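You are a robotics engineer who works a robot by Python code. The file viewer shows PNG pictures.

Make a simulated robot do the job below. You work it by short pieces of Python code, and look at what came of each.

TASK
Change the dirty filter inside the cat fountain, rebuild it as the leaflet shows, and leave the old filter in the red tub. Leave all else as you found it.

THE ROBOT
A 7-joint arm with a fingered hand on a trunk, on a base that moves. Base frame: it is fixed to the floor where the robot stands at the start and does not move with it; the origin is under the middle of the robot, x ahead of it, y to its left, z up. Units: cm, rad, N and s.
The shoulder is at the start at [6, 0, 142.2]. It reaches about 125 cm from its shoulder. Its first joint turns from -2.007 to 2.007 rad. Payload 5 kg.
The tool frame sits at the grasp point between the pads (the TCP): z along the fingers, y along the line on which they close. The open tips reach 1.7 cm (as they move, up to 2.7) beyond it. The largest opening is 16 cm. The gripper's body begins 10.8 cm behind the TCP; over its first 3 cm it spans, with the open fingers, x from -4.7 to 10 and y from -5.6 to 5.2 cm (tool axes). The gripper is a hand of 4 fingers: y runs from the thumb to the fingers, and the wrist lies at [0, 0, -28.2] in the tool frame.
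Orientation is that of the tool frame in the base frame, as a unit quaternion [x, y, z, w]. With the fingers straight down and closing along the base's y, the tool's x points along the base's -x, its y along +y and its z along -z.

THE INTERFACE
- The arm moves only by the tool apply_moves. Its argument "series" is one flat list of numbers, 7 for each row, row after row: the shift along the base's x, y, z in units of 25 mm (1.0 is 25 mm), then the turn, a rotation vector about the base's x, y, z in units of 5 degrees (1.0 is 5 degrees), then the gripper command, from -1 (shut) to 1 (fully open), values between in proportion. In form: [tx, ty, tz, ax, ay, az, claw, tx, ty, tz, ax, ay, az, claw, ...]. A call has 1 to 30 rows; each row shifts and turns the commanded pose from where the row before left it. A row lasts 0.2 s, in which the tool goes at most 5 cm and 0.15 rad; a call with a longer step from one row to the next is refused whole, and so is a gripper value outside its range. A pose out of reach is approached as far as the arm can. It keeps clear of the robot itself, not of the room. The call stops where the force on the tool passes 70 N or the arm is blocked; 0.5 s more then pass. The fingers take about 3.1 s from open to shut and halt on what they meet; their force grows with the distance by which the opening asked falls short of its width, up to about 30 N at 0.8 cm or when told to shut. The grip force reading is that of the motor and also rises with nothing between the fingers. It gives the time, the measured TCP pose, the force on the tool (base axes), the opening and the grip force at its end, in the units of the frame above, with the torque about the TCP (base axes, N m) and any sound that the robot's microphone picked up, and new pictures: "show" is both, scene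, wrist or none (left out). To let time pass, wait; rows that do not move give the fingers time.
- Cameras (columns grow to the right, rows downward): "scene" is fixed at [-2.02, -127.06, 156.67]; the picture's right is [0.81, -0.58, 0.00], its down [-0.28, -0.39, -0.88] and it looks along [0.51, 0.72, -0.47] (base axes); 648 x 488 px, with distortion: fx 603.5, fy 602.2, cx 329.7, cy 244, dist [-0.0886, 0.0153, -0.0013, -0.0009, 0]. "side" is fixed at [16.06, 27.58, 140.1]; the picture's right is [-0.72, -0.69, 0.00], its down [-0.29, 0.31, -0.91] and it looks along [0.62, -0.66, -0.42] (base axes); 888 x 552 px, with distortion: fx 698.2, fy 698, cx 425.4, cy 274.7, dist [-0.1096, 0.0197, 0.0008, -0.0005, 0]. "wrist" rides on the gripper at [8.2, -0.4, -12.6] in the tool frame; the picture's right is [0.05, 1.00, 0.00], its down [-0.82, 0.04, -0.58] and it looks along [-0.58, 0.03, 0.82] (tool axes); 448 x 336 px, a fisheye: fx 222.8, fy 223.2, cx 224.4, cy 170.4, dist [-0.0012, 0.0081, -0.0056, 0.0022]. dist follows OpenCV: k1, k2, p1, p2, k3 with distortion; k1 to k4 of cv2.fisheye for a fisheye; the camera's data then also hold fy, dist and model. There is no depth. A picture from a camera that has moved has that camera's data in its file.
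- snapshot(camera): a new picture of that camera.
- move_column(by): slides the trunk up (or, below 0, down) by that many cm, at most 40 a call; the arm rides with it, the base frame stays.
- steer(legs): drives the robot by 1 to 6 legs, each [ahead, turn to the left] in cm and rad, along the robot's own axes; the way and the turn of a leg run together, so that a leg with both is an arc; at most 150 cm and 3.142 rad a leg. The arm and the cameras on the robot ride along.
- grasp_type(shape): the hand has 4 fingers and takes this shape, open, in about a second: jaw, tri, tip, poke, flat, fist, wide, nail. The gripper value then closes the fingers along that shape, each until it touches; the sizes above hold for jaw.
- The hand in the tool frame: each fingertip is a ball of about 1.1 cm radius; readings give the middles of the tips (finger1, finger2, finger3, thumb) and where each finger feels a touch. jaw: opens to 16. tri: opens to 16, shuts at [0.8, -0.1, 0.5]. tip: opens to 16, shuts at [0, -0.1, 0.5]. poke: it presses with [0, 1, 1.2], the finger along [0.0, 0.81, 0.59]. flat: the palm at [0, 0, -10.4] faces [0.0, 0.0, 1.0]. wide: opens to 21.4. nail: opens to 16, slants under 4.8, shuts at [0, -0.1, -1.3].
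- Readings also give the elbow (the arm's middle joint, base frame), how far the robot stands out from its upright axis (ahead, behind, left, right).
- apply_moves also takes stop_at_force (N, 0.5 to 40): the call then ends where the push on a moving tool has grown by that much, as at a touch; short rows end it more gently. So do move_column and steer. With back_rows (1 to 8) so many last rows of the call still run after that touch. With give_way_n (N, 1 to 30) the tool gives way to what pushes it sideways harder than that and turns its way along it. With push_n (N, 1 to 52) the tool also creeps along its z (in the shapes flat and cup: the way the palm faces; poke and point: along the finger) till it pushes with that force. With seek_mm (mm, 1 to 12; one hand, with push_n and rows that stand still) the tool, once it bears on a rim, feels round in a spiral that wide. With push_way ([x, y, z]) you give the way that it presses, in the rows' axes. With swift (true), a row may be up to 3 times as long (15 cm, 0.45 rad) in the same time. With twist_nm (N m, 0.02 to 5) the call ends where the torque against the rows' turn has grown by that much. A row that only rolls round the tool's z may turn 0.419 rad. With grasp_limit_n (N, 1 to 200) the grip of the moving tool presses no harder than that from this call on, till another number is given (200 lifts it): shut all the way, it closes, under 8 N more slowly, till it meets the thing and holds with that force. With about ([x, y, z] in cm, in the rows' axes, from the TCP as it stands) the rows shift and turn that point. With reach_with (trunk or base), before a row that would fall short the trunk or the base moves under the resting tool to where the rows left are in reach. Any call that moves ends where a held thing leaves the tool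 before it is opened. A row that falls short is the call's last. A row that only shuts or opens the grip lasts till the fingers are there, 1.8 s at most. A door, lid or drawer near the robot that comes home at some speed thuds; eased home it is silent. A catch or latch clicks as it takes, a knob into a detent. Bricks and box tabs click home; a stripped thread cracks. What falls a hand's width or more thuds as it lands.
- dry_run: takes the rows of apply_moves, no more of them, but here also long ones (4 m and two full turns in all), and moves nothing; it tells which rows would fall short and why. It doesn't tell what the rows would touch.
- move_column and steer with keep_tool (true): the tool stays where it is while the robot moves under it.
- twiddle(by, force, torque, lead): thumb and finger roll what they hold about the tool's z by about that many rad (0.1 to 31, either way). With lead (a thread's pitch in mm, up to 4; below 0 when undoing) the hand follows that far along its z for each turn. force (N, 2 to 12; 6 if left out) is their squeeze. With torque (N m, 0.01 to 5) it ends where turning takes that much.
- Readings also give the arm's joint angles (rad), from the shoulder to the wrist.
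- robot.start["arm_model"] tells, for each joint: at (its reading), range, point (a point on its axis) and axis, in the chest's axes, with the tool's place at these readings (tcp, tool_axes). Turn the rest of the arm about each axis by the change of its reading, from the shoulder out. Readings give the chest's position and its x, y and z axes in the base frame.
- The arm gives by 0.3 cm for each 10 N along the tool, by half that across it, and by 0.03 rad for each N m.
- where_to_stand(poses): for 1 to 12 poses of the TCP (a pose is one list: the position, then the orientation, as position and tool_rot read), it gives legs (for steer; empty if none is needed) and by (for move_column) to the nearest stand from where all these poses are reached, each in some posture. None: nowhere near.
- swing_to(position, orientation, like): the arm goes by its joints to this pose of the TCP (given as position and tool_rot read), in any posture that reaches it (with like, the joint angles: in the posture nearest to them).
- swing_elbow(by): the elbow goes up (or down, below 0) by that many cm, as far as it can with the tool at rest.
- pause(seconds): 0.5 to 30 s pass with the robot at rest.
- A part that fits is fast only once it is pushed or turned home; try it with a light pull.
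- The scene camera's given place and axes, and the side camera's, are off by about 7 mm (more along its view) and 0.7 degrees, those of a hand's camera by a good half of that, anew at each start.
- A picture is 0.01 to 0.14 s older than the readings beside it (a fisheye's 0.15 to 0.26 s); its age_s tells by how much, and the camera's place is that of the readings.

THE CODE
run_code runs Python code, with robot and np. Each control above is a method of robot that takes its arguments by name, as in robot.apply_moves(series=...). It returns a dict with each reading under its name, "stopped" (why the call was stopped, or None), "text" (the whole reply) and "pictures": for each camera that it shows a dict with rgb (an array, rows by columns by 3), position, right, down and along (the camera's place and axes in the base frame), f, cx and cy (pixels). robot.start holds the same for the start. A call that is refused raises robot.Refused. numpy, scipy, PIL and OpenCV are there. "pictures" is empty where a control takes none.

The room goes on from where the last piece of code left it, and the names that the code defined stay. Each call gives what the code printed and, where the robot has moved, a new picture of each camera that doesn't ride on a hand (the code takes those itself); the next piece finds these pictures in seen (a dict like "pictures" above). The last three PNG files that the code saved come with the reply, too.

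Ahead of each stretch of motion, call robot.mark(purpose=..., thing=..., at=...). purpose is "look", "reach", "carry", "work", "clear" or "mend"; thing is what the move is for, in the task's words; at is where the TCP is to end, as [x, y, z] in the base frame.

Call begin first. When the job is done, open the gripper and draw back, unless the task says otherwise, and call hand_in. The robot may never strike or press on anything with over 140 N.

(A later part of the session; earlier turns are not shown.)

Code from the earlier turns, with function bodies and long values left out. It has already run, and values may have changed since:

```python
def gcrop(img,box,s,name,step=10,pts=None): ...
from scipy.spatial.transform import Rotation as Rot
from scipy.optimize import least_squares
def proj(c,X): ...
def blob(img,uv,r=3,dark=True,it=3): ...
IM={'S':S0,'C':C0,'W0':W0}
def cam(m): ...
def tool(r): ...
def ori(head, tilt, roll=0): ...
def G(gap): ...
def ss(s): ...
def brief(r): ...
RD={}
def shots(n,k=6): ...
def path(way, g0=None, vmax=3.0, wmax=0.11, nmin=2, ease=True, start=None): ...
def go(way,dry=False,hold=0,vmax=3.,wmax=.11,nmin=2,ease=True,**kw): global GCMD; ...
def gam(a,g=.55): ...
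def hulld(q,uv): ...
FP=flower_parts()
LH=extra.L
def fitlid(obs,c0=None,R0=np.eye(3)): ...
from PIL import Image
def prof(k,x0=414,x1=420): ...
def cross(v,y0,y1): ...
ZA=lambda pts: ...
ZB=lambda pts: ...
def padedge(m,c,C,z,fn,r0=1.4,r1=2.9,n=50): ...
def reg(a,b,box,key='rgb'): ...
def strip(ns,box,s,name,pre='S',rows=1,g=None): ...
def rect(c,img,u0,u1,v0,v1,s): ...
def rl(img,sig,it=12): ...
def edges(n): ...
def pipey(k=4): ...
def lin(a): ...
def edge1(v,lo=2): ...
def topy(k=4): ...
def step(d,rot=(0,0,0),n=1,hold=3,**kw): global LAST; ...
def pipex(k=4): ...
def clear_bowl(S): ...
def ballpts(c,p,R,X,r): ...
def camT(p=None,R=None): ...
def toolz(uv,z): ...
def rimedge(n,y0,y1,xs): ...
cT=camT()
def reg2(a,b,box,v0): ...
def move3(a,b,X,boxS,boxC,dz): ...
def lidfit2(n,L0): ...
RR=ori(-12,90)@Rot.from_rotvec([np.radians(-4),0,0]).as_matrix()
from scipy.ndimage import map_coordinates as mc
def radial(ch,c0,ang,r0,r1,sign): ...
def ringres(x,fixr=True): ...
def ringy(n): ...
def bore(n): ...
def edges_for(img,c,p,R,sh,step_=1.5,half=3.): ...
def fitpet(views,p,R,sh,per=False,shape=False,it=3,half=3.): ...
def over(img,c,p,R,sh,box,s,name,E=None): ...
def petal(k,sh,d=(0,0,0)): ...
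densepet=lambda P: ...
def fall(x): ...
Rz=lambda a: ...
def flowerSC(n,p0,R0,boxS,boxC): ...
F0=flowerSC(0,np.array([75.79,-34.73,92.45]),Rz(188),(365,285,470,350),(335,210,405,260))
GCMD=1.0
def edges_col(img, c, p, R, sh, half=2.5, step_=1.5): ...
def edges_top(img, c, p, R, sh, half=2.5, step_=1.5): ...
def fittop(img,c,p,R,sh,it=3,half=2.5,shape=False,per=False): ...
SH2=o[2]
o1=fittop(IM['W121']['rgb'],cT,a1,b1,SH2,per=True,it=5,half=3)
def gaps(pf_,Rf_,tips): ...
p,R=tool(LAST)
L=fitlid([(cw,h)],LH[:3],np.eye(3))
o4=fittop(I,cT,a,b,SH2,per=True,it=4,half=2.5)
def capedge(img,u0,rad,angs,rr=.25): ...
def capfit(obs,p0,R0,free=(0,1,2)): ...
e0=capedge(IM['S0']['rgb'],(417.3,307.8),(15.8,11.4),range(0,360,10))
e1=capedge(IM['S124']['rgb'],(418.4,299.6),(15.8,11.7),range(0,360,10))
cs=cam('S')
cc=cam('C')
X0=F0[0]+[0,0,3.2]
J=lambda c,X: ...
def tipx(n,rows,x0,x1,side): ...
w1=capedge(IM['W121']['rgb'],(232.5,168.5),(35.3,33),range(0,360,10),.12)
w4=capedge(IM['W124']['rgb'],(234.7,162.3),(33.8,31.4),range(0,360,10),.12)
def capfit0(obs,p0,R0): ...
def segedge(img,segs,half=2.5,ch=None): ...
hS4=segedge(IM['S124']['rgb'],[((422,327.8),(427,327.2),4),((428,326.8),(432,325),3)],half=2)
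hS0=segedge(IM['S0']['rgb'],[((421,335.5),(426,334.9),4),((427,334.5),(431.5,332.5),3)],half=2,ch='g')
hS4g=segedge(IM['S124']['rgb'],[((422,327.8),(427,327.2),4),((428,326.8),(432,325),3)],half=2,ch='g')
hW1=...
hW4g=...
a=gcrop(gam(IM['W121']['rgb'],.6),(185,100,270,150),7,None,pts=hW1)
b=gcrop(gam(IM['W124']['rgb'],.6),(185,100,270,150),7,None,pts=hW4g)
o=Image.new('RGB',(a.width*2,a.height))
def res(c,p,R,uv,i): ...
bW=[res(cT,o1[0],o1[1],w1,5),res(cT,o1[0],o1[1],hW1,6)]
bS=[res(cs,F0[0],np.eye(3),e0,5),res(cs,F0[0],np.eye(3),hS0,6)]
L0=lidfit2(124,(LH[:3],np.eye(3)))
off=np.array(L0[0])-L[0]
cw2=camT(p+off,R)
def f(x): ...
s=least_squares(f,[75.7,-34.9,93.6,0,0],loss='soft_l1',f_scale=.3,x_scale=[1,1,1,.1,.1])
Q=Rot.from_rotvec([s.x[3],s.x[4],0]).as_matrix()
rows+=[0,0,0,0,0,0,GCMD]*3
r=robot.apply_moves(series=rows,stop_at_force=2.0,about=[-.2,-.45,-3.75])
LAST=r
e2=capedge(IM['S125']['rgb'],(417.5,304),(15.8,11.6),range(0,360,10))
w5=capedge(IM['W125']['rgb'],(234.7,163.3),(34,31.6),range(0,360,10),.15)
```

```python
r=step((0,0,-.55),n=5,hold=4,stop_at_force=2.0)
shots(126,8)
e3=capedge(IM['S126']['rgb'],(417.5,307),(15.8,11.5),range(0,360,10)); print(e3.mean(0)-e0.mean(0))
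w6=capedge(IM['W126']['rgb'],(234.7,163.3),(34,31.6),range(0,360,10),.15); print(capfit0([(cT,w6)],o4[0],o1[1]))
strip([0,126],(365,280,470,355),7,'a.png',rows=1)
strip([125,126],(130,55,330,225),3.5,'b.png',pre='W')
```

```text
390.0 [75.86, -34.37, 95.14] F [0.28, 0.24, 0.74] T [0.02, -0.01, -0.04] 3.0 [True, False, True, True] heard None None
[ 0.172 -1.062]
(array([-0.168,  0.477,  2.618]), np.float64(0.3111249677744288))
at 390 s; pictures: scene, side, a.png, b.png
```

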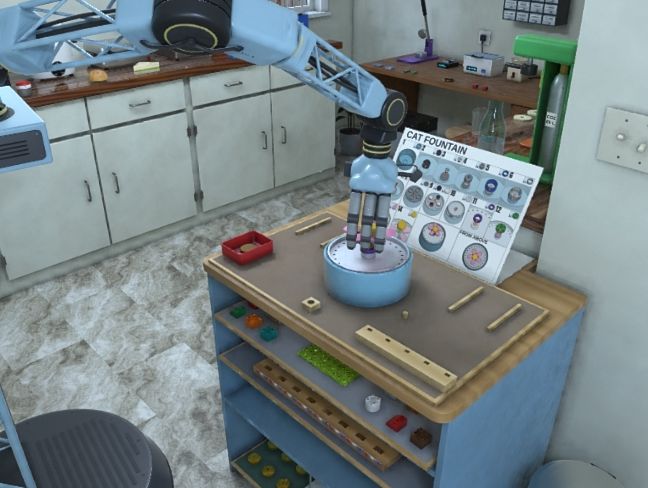

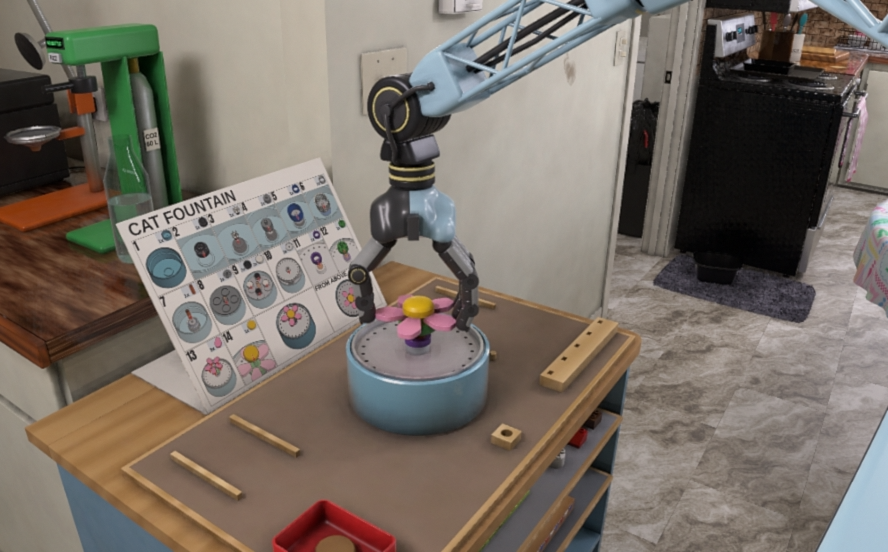

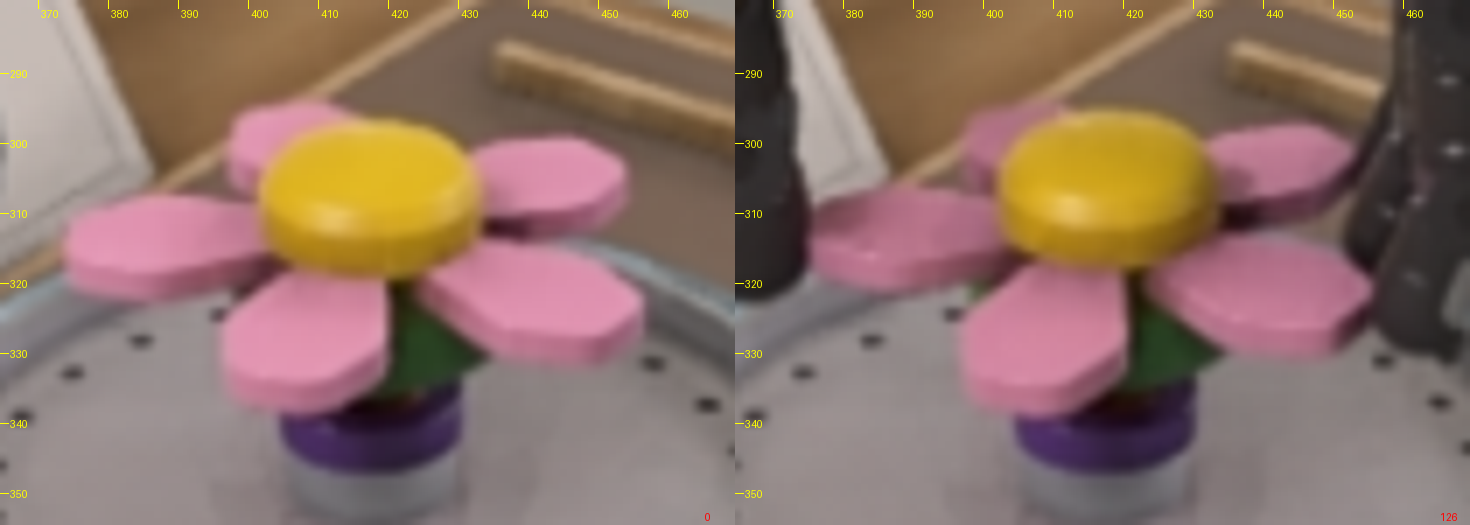

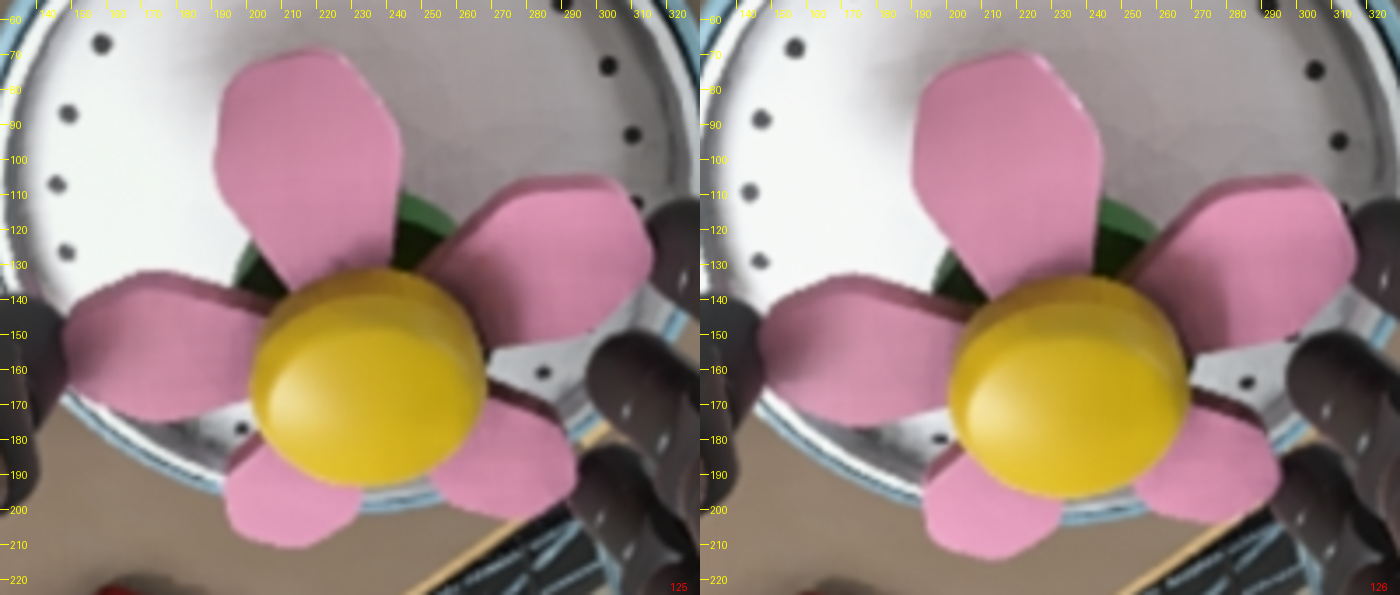

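```python
robot.mark(purpose='clear',thing='flower',at=LAST['position'])
LAST=robot.grasp_type(shape='tip'); GCMD=1.0; brief(LAST); print(LAST.get('heard'))
shots(127,14)
e4=capedge(IM['S127']['rgb'],(417.5,307),(15.8,11.5),range(0,360,10)); print('cap',e4.mean(0)-e0.mean(0))
h7=segedge(IM['S127']['rgb'],[((421,334.7),(426,334.1),4),((427,333.7),(431.5,331.7),3)],half=2,ch='g'); print('hub',(h7-hS0).round(2).tolist())
strip([0,127],(365,280,470,355),7,'a.png',rows=1)
strip([0,127],(338,212,402,262),11,'b.png',pre='C',rows=1)
gcrop(IM['W127']['rgb'],(110,30,350,235),4.2,'c.png')
print(RD[4]['position'],RD[4]['tool_rot'],RD[5]['fingertips'],RD[5].get('touch'))
```

```text
stopped : None | t : 390.9 | position : [75.87, -34.37, 95.1] | tool_rot : [0.923, -0.385, -0.027, -0.002] | wrist_force : [0.2, -0.8, -0.3] | torque : [-0.01, 0.01, -0.01] | finger_gap : 15.92 | grasp_force : 0.0 | fingertips : [[3.0, 12.37, -1.26], [0.01, 8.94, 0.74], [-2.96, 12.01, -1.2], [-0.01, -9.1, 0.54]] | joint angles : [0.956, 1.314, 0.902, 1.347, 2.073, -1.059, -0.634] | chest position : [-0.03, -0.02, 135.83] | 
None
cap [ 0.21  -1.097]
hub [[0.01, -0.73], [0.01, -0.75], [0.01, -0.73], [0.05, -0.4], [-0.14, -1.1], [0.24, -0.25], [0.16, -0.43]]
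[75.26, -34.38, 92.74] [0.793, -0.189, 0.561, 0.146] [[3.01, 10.33, 0.11], [-0.01, 1.16, 0.12], [-3.03, 10.76, -0.18], [0.03, -2.34, 0.18]] [None, [-0.02, 0.71, -0.13], [-3.62, 9.67, -1.07], [-0.1, -1.37, -0.09]]
at 391 s; pictures: scene, side, a.png, b.png, c.png
```

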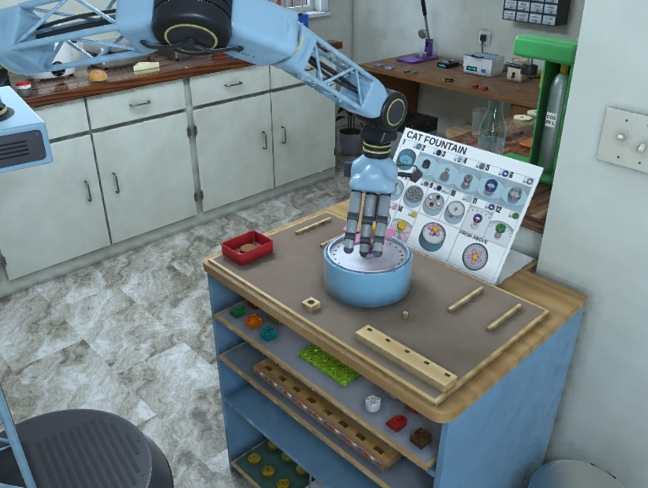

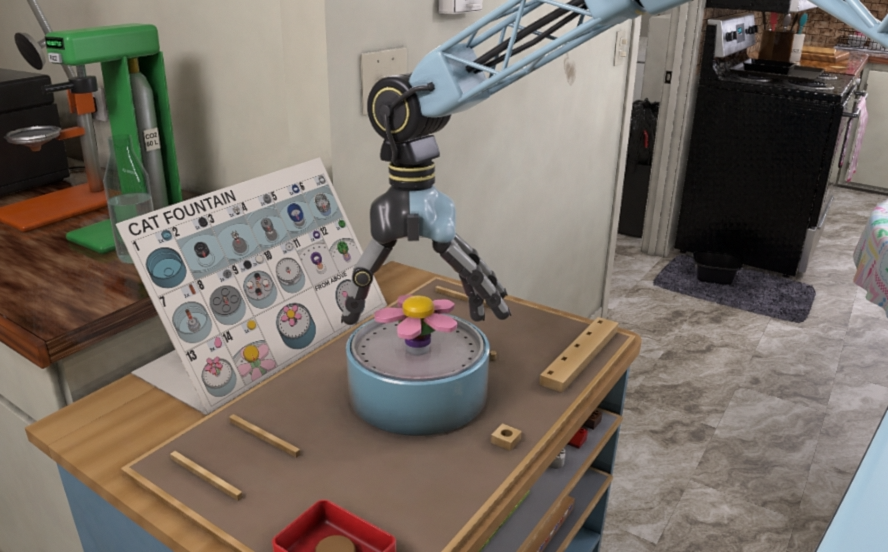

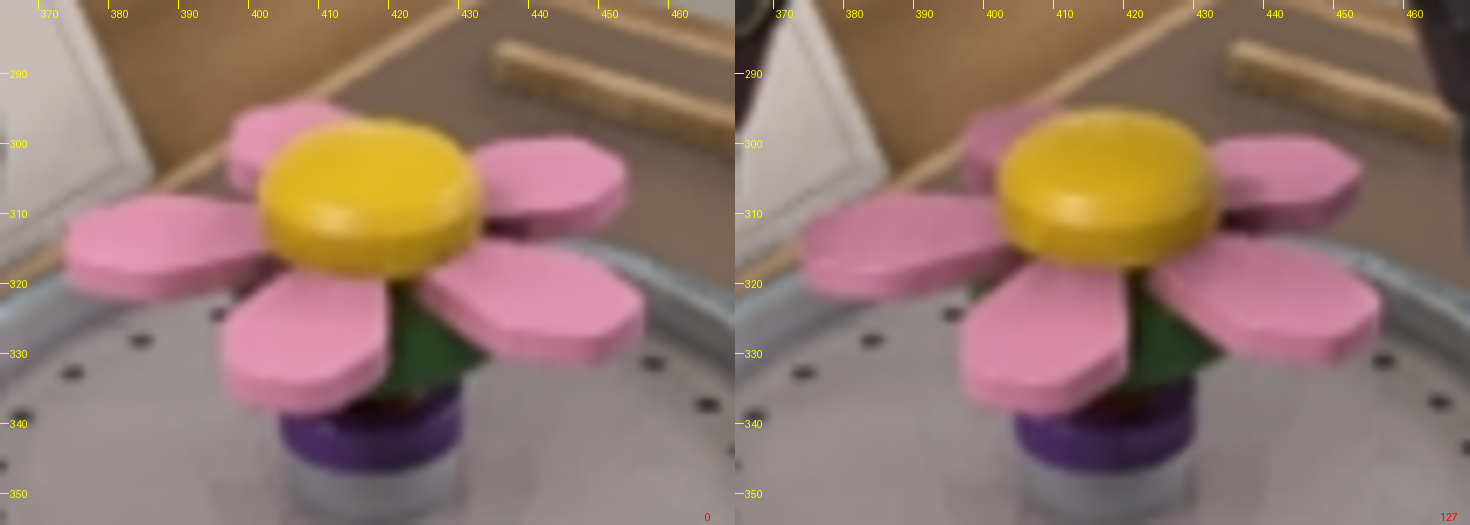

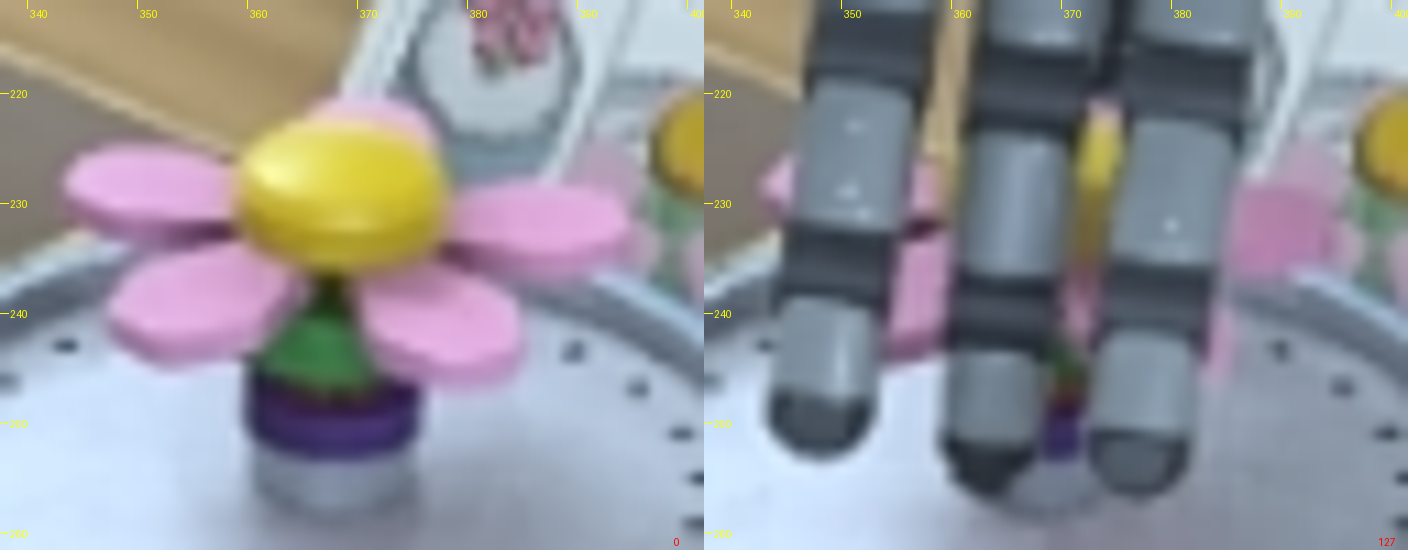

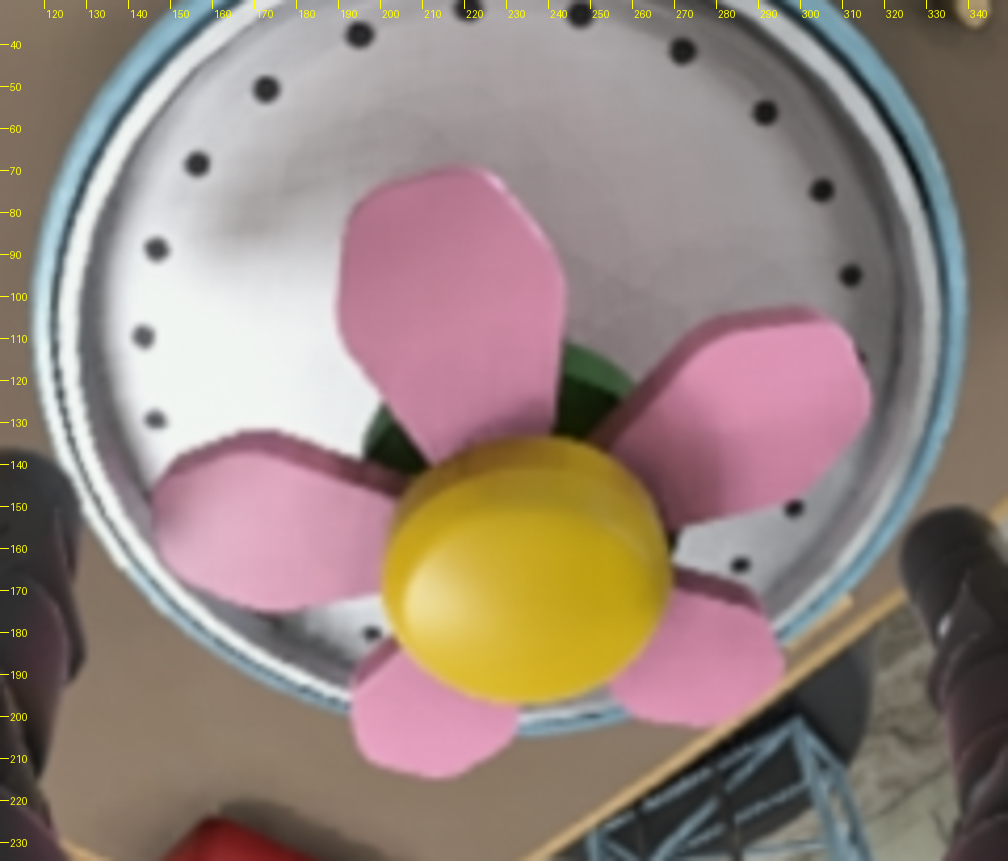

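```python
def petedges(n):
    A=IM['S%s'%n]['rgb'].astype(float); pk=(A[...,0]+A[...,2])/2-A[...,1]; lum=A@[.3,.59,.11]; o={}
    def ve(g,x0,x1,y0,y1): return round(float(y0+edge1(g[y0:y1,x0:x1].mean(1))),2)
    def he(g,x0,x1,y0,y1): return round(float(x0+edge1(g[y0:y1,x0:x1].mean(0))),2)
    o['p3top']=ve(pk,383,388,303,312); o['p3root']=ve(pk,396,399,304,312); o['p3bot']=ve(pk,381,386,318,327)
    o['p4bot']=ve(pk,403,409,334,343); o['p4left']=he(pk,392,401,327,331)
    o['p0bot']=ve(pk,442,448,327,336); o['p0right']=he(pk,452,461,323,326)
    o['p1top']=ve(pk,441,446,295,303); o['p1right']=he(pk,450,459,303,307)
    o['p2top']=ve(pk,406,410,290,298); o['p2left']=he(pk,393,401,299,303)
    ye=(A[...,0]+A[...,1])/2-A[...,2]; o['captop']=ve(ye,416,421,291,301); o['capbot']=ve(ye,420,423,314,323)
    return o
ref=petedges(0); print(ref)
for n in (1,2,3,4,126,127):
    if 'S%d'%n in IM: print(n,RD[n]['t'] if n in RD else '',{k:round(v-ref[k],1) for k,v in petedges(n).items()})
strip([0,2,3,127],(365,280,470,355),7,'a.png',rows=2)
```

```text
{'p3top': 307.63, 'p3root': 309.15, 'p3bot': 322.36, 'p4bot': 337.98, 'p4left': 396.29, 'p0bot': 331.4, 'p0right': 456.15, 'p1top': 299.04, 'p1right': 453.8, 'p2top': 293.99, 'p2left': 397.13, 'captop': 297.12, 'capbot': 318.71}
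2 10.2 {'p3top': 0.0, 'p3root': -0.0, 'p3bot': -0.0, 'p4bot': 0.0, 'p4left': 0.0, 'p0bot': -0.0, 'p0right': -0.0, 'p1top': 0.0, 'p1right': 0.0, 'p2top': -0.0, 'p2left': 0.0, 'captop': -0.0, 'capbot': -0.0}
3 12.9 {'p3top': 0.0, 'p3root': -0.0, 'p3bot': -0.0, 'p4bot': -0.2, 'p4left': 0.0, 'p0bot': -0.0, 'p0right': -0.1, 'p1top': 0.0, 'p1right': 0.1, 'p2top': -0.0, 'p2left': 0.0, 'captop': 0.0, 'capbot': -0.0}
4 16.6 {'p3top': 0.0, 'p3root': -0.0, 'p3bot': -0.5, 'p4bot': -3.2, 'p4left': 0.1, 'p0bot': 7.9, 'p0right': -0.8, 'p1top': 0.2, 'p1right': 1.4, 'p2top': -0.0, 'p2left': 0.0, 'captop': 0.0, 'capbot': -1.2}
126 390.0 {'p3top': -1.1, 'p3root': -1.6, 'p3bot': -1.5, 'p4bot': 0.3, 'p4left': 0.5, 'p0bot': -0.8, 'p0right': -1.2, 'p1top': -1.5, 'p1right': -0.9, 'p2top': -0.6, 'p2left': -0.1, 'captop': -1.2, 'capbot': -0.9}
127 390.9 {'p3top': -0.1, 'p3root': -1.2, 'p3bot': -0.1, 'p4bot': 0.2, 'p4left': 0.5, 'p0bot': -0.1, 'p0right': 0.3, 'p1top': -0.2, 'p1right': -0.2, 'p2top': -0.7, 'p2left': -0.1, 'captop': -1.2, 'capbot': -1.0}
at 391 s; pictures: a.png
```

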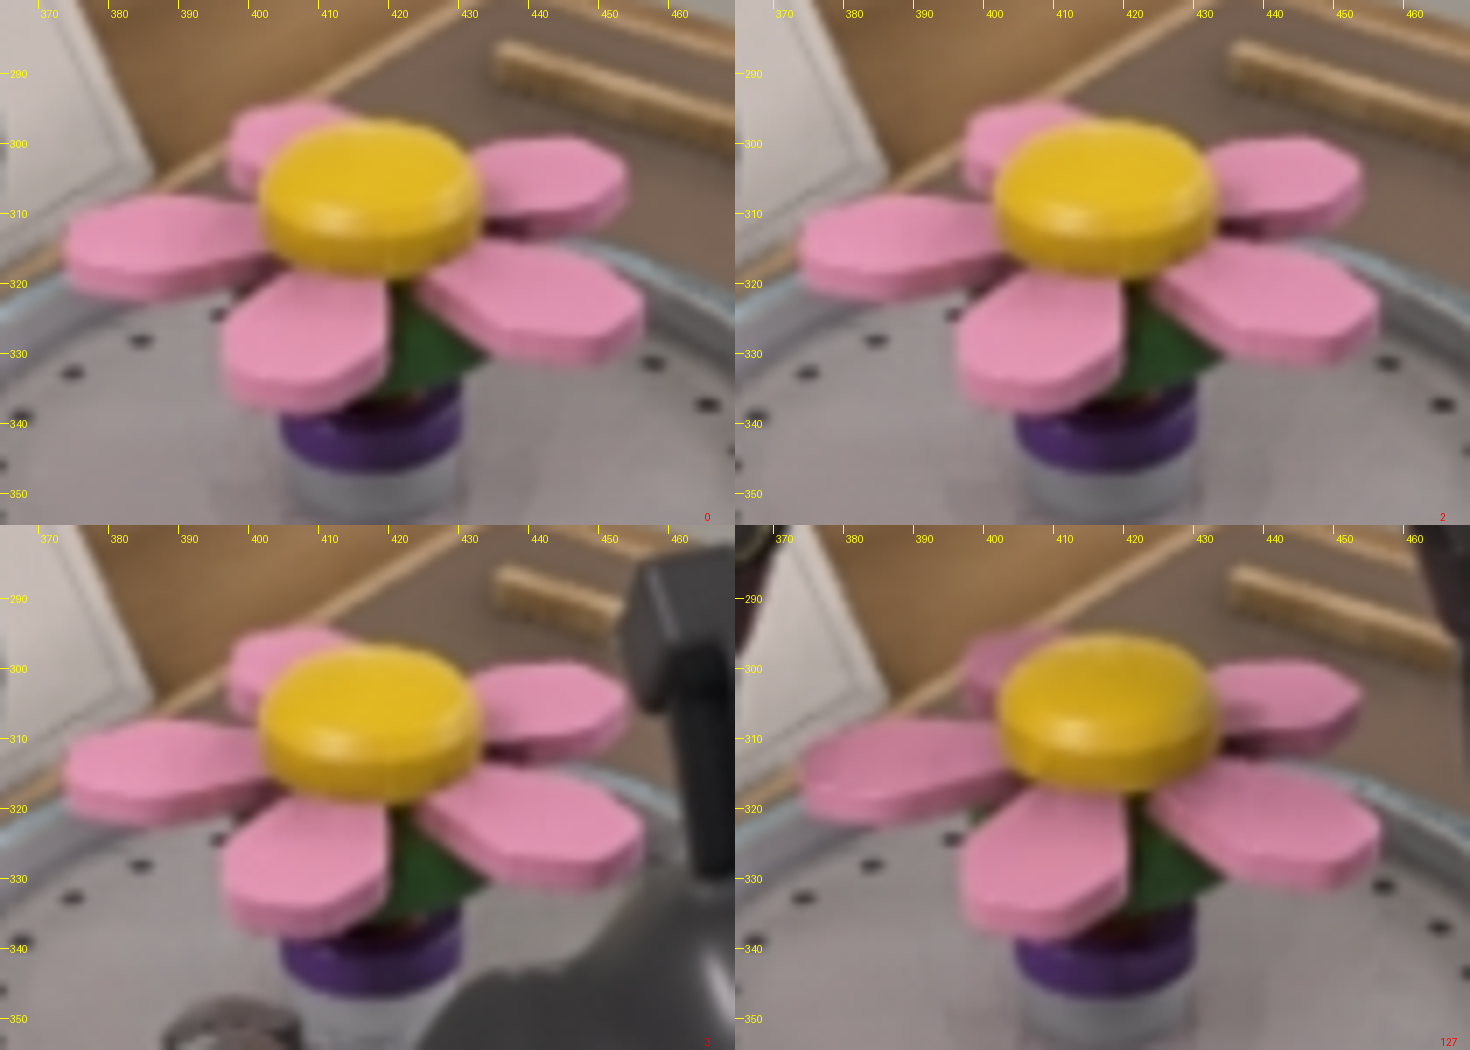

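```python
for n in range(4,27):
    if n in RD: print(n,RD[n]['t'],RD[n].get('heard'),RD[n]['finger_gap'],RD[n]['grasp_force'],end=' | ')
strip([12,13,14,15,16,17,18,19,20],(360,285,455,345),5.5,'a.png',rows=3)
strip([12,13,14,15,16,17,18],(120,40,340,250),2,'b.png',pre='W',rows=2)
```

```text
4 16.6 None 7.49 0.1 | 5 18.8 pop, pop 2.95 19.8 | 6 19.8 None 2.01 19.7 | 7 21.7 None 1.97 19.9 | 8 23.3 None 1.97 20.0 | 9 24.8 None 1.9 8.3 | 10 27.4 None 1.66 2.3 | 11 29.5 None 3.77 0.1 | 12 30.5 None 3.64 0.0 | 13 34.8 None 5.94 0.0 | 14 36.8 None 5.98 0.1 | 15 38.6 None 4.13 4.0 | 16 41.5 None 2.0 2.7 | 17 44.8 None 7.11 0.3 | 18 47.8 None 11.95 0.1 | 19 51.4 None 8.9 0.0 | 20 57.9 None 8.81 4.1 | 21 66.1 pop 8.68 4.3 | 22 66.1 pop 8.68 4.3 | 23 70.7 None 8.65 3.6 | 24 72.8 None 8.32 0.1 | 25 74.0 None 11.67 0.0 | 26 77.8 None 5.6 0.1 |
at 391 s; pictures: a.png, b.png
```

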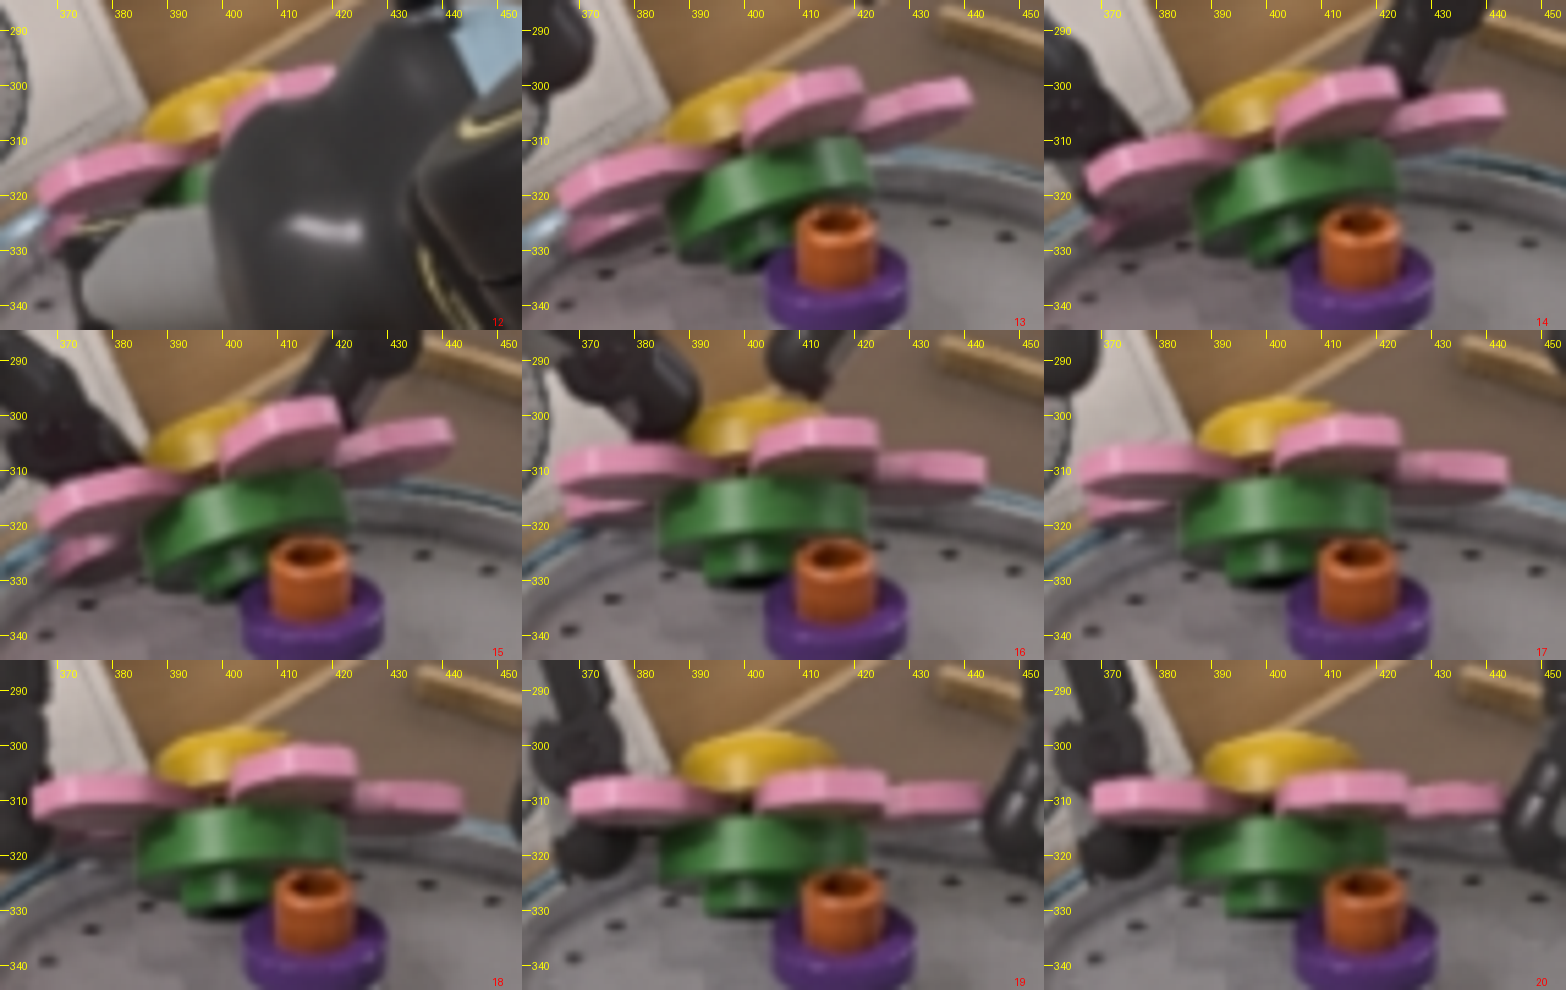

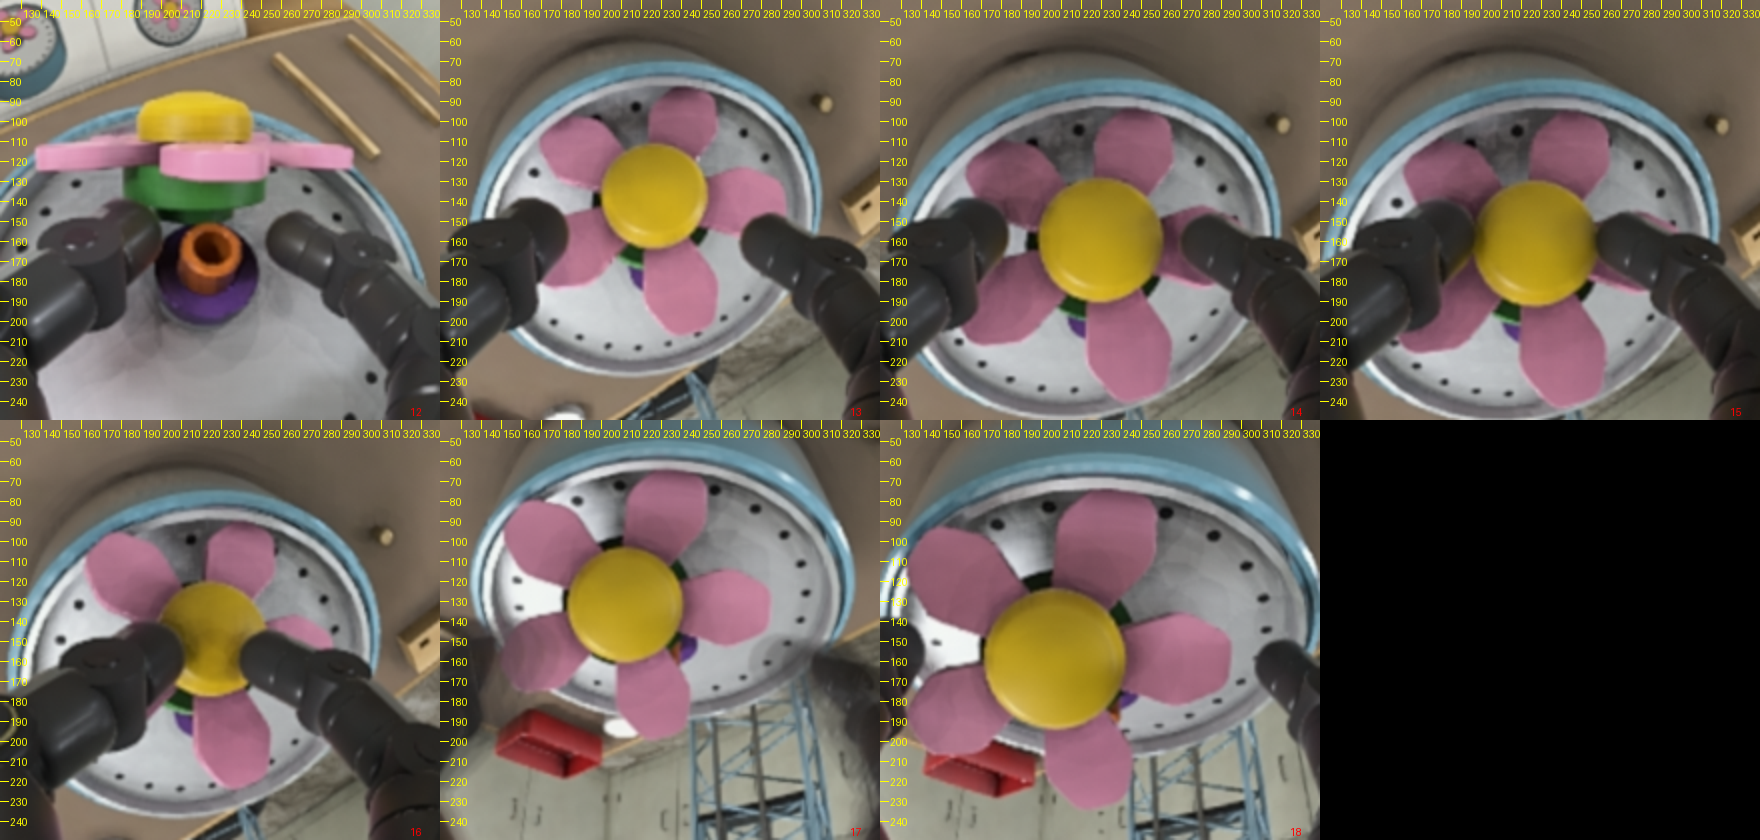

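```python
strip([0,127],(412,308,442,342),22,'a.png',g=.6)
for x in (422,424,426,428,430,432):
    for n in (0,127):
        A=IM['S%d'%n]['rgb'].astype(float); print(x,n,'G',A[328:340,x,1].round().astype(int),'G-B',(A[328:340,x,1]-A[328:340,x,2]).round().astype(int))
for n in (0,127):
    A=IM['S%d'%n]['rgb'].astype(float); print(n,A[314:328,421].round().astype(int).tolist())
for n in (0,127):
    A=IM['C%d'%n]['rgb'].astype(float); print(n,(A[236:252,370,1]-A[236:252,370,0]).round().astype(int).tolist(),A[236:252,370,1].round().astype(int).tolist())
gcrop(IM['W8']['rgb'],(40,20,200,130),6,'b.png',step=0)
```

```text
422 0 G [47 47 48 52 54 55 54 50 33 22 17 13] G-B [ 24  23  22  23  24  24  24  21  14   5  -5 -14]
422 127 G [30 32 36 41 44 45 44 34 20 14 11  9] G-B [ 12  13  14  15  17  17  16  12   7   2  -4 -11]
424 0 G [64 63 62 62 62 61 59 58 50 32 18 16] G-B [ 32  30  30  29  28  27  22  15   5  -5 -13 -21]
424 127 G [53 54 54 56 56 54 49 31 23 20 16 15] G-B [ 24  24  24  25  25  21  16   7   0  -6 -11 -16]
426 0 G [64 64 64 64 64 63 57 46 33 25 23 33] G-B [ 31  30  30  30  29  25  15   2 -10 -17 -23 -28]
426 127 G [58 58 57 58 58 55 43 26 21 21 20 22] G-B [ 25  25  25  26  24  18   8  -4 -11 -14 -18 -21]
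428 0 G [56 60 61 62 63 62 53 36 28 31 48 59] G-B [ 26  28  28  28  26  20   7  -9 -19 -24 -26 -31]
428 127 G [53 55 56 58 59 54 37 25 23 22 24 32] G-B [ 24  25  24  24  21  12   0 -11 -16 -19 -21 -24]
430 0 G [50 49 54 56 59 66 62 55 62 77 78 70] G-B [ 13  20  23  23  19  11  -1 -11 -17 -21 -23 -26]
430 127 G [44 50 52 53 59 68 56 51 60 70 68 67] G-B [ 18  22  23  21  15   7  -2  -8 -11 -13 -14 -15]
432 0 G [ 92  61  49  53  77 116 130 129 127 124 122 122] G-B [-6  5 13 15 12  6  1 -2 -5 -6 -6 -6]
432 127 G [ 67  47  47  62  95 120 123 123 123 122 120 120] G-B [ 3 13 17 15  9  5  1  0 -1 -2 -3 -3]
0 [[174, 133, 22], [165, 124, 21], [161, 121, 22], [160, 120, 27], [155, 119, 36], [125, 95, 33], [66, 45, 6], [42, 26, 5], [46, 32, 17], [53, 37, 25], [57, 41, 28], [57, 42, 29], [56, 44, 31], [54, 46, 33]]
127 [[156, 117, 20], [153, 115, 21], [154, 116, 29], [148, 113, 43], [95, 67, 22], [61, 39, 16], [58, 37, 25], [62, 40, 32], [66, 43, 36], [72, 46, 41], [82, 55, 51], [89, 60, 58], [90, 62, 61], [90, 63, 64]]
0 [-24, -27, -28, -24, -17, -5, 11, 24, 35, 39, 29, 5, -14, -20, -18, -16] [125, 101, 97, 93, 91, 94, 101, 103, 103, 104, 96, 67, 44, 33, 50, 50]
127 [-5, -10, -12, -13, -13, -9, -2, 9, 17, 16, 4, -12, -19, -17, -13, -10] [85, 69, 77, 82, 73, 88, 81, 70, 68, 69, 63, 55, 41, 30, 44, 47]
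at 391 s; pictures: a.png, b.png
```

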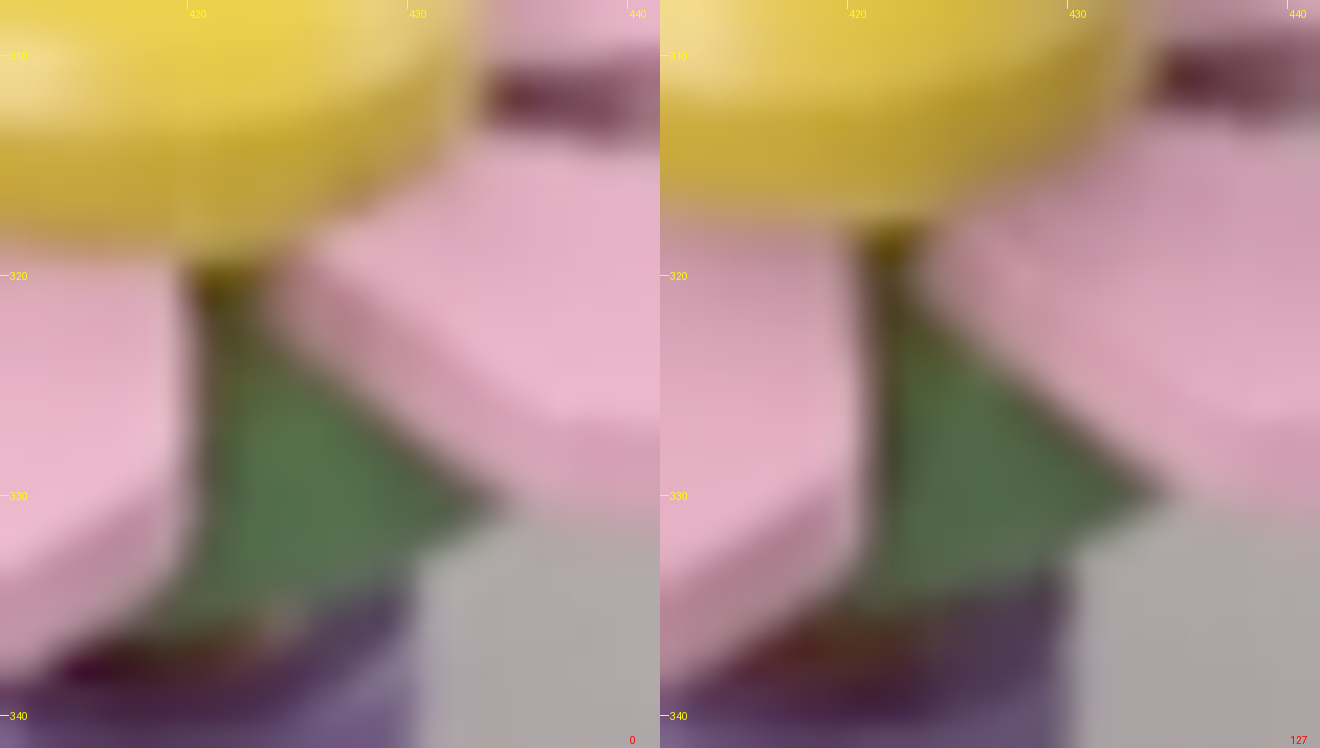

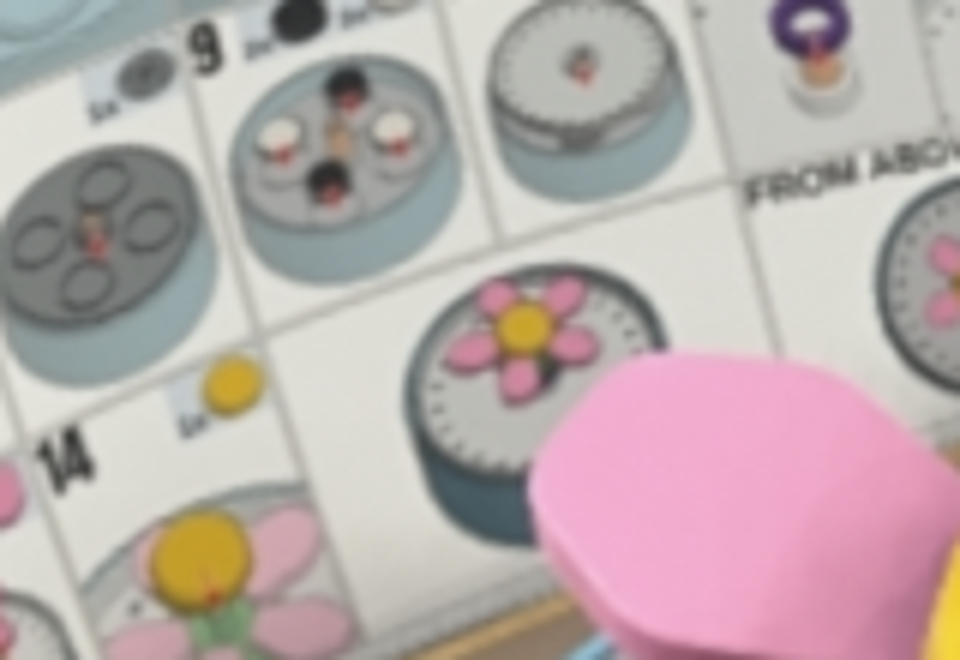

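```python
for n in (14,15,16): print(n,RD[n]['fingertips'],RD[n].get('touch'),RD[n]['grasp_force'])
# cap profile from the edge-on wrist picture
A=IM['W12']['rgb'].astype(float); Y=(A[...,0]+A[...,1])/2-A[...,2]
for y in range(85,112,2):
    row=Y[y,178:256]; j=np.where(row>row.max()*.5+5)[0]
    if len(j): print(y,round((j[-1]-j[0]+1)/13.07/2,2),end=' | ')
print()
p,R=tool(LAST); cw=camT(p,R); I=IM['W127']['rgb']
h0=[(271.5,41),(291.3,55.8),(305,74.3),(311.7,94.5),(194.7,37.5),(172.5,50.3),(156,68),(146.5,88.3),(143.3,109.3),(146.3,129),(298.3,150),(285.5,163.5),(197.7,180)]
h=np.array([blob(I,np.array(u),3.5) for u in h0])
L=fitlid([(cw,h)],LH[:3],np.eye(3)); print('lid',L[0].round(2),np.degrees(Rot.from_matrix(L[1]).as_rotvec()).round(2),round(L[2],2))
w7=capedge(I,(234.7,164.8),(34.5,32),range(0,360,10),.12); c7=capfit0([(cT,w7)],o4[0],R.T); print(c7,'world',p+R@c7[0])
o7=fittop(I,cT,c7[0],R.T@Rz(188.4),SH2,it=4); print(p+R@o7[0],np.degrees(np.arctan2(*(R@o7[1])[1::-1,0])),(R@o7[1])[:,2])
gcrop(IM['W2']['rgb'],(180,185,330,245),7,'a.png')
gcrop(IM['W4']['rgb'],(20,0,260,110),5,'b.png',step=0)
gcrop(IM['S119']['rgb'],(365,270,505,365),8,'c.png')
```

```text
14 [[3.04, 12.4, -1.51], [0.06, 4.0, 0.57], [-2.99, 12.38, -1.54], [-0.06, -4.18, 0.45]] [None, [-0.63, 4.05, 1.87], None, None] 0.1
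15 [[2.97, 10.5, -0.07], [-0.04, 3.09, 0.71], [-3.07, 10.41, -0.14], [-0.02, -3.3, 0.34]] [None, [-0.41, 2.6, 1.32], None, [-0.14, -2.77, 1.15]] 4.0
16 [[3.05, 11.74, -0.86], [-0.06, 1.85, 0.65], [-3.07, 11.84, -0.88], [-0.01, -2.24, 0.37]] [None, [-0.62, 1.55, 1.77], None, [-0.34, -1.66, 1.29]] 2.7
85 0.8 | 87 1.03 | 89 1.45 | 91 1.84 | 93 1.95 | 95 2.03 | 97 2.07 | 99 2.1 | 101 2.14 | 103 2.14 | 105 2.1 | 107 2.14 | 109 2.1 | 111 1.91 | 
lid [ 75.68 -34.69  89.01] [ 0.31 -0.05  0.49] 0.22
(array([0.024, 0.455, 2.456]), np.float64(0.26046986102994474)) world [ 75.445 -34.648  92.654]
[ 75.573 -34.731  92.63 ] -170.71628945170585 [0.    0.011 1.   ]
at 391 s; pictures: a.png, b.png, c.png
```

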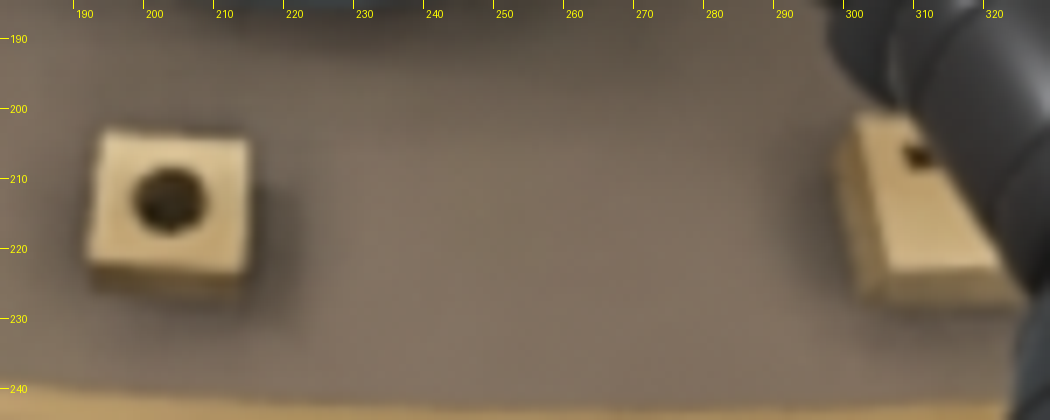

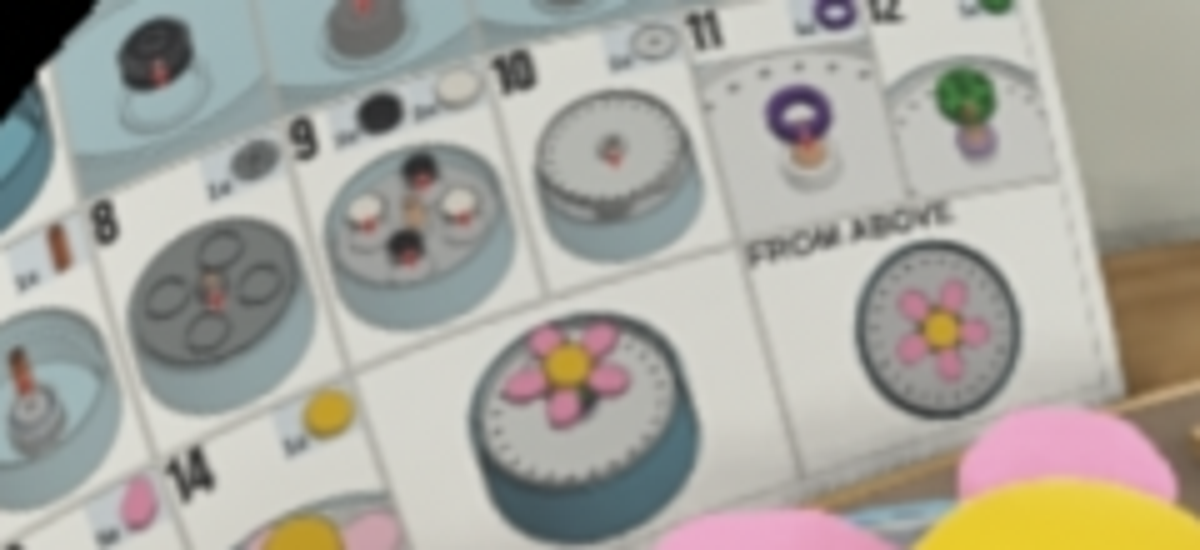

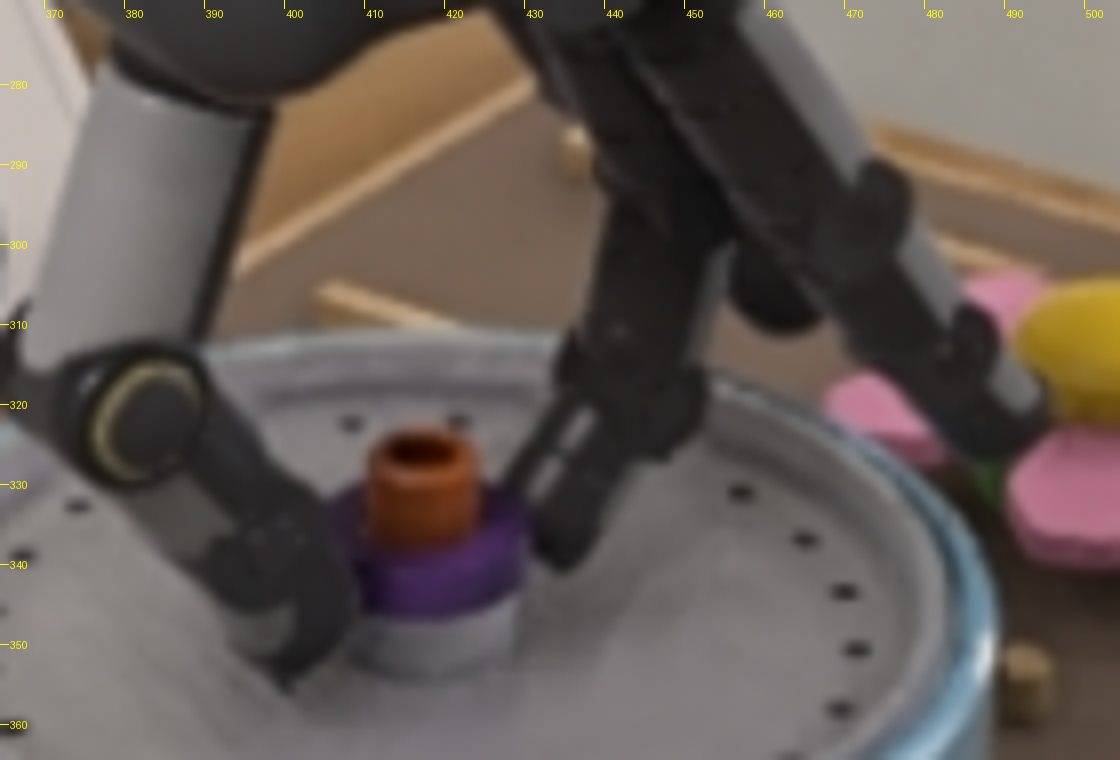

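```python
RC=ori(-9.3,90)@Rot.from_rotvec([np.radians(3),0,0]).as_matrix()
print(RC.round(3),RR.round(3))
if RC[2,1]<0: RC=ori(-9.3,90)@Rot.from_rotvec([-np.radians(3),0,0]).as_matrix()
ax=np.array([75.57,-34.72]); pc=np.r_[ax,96.62]; pc[:2]-=(RC@np.array([0,0,.6]))[:2]
robot.mark(purpose='reach',thing='yellow cap',at=pc.round(2).tolist())
p,R=tool(LAST)
way=[(p+[0,0,2.6],R,G(14.5)),(pc+[0,0,1.7],RC,G(5.6))]
ps=path(way,vmax=1.0,wmax=.07); print(len(ps))
go(way,vmax=1.0,wmax=.07,hold=2,grasp_limit_n=200)
shots(128,8); I=IM['W128']['rgb']
gcrop(I,(110,20,350,235),4.2,'a.png')
gcrop(IM['S128']['rgb'],(355,250,495,360),7,'b.png')
```

```text
[[ 0.987 -0.161  0.008]
 [-0.162 -0.986  0.052]
 [ 0.    -0.052 -0.999]] [[ 0.978 -0.207 -0.015]
 [-0.208 -0.976 -0.068]
 [ 0.     0.07  -0.998]]
15
stopped : None | t : 394.8 | position : [75.67, -34.7, 98.37] | tool_rot : [0.996, -0.082, 0.0, 0.023] | wrist_force : [0.1, 0.2, -0.3] | mean force : [-0.25, 0.15, -0.25] | torque : [0.0, 0.0, 0.01] | finger_gap : 5.45 | grasp_force : 0.1 | fingertips : [[3.0, 12.2, -1.19], [0.05, 3.74, 0.61], [-2.98, 12.36, -1.42], [-0.01, -4.11, 0.42]] | joint angles : [1.002, 1.278, 0.97, 1.436, 1.948, -1.066, -1.152] | joints allow a turn about the tool's z of : [4.538, -1.92] | chest position : [-0.04, -0.02, 135.83] | 
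  err to goal [ 0.095 -0.011  0.05 ] [ 0.332 -0.274 -0.107]
at 395 s; pictures: scene, side, a.png, b.png
```

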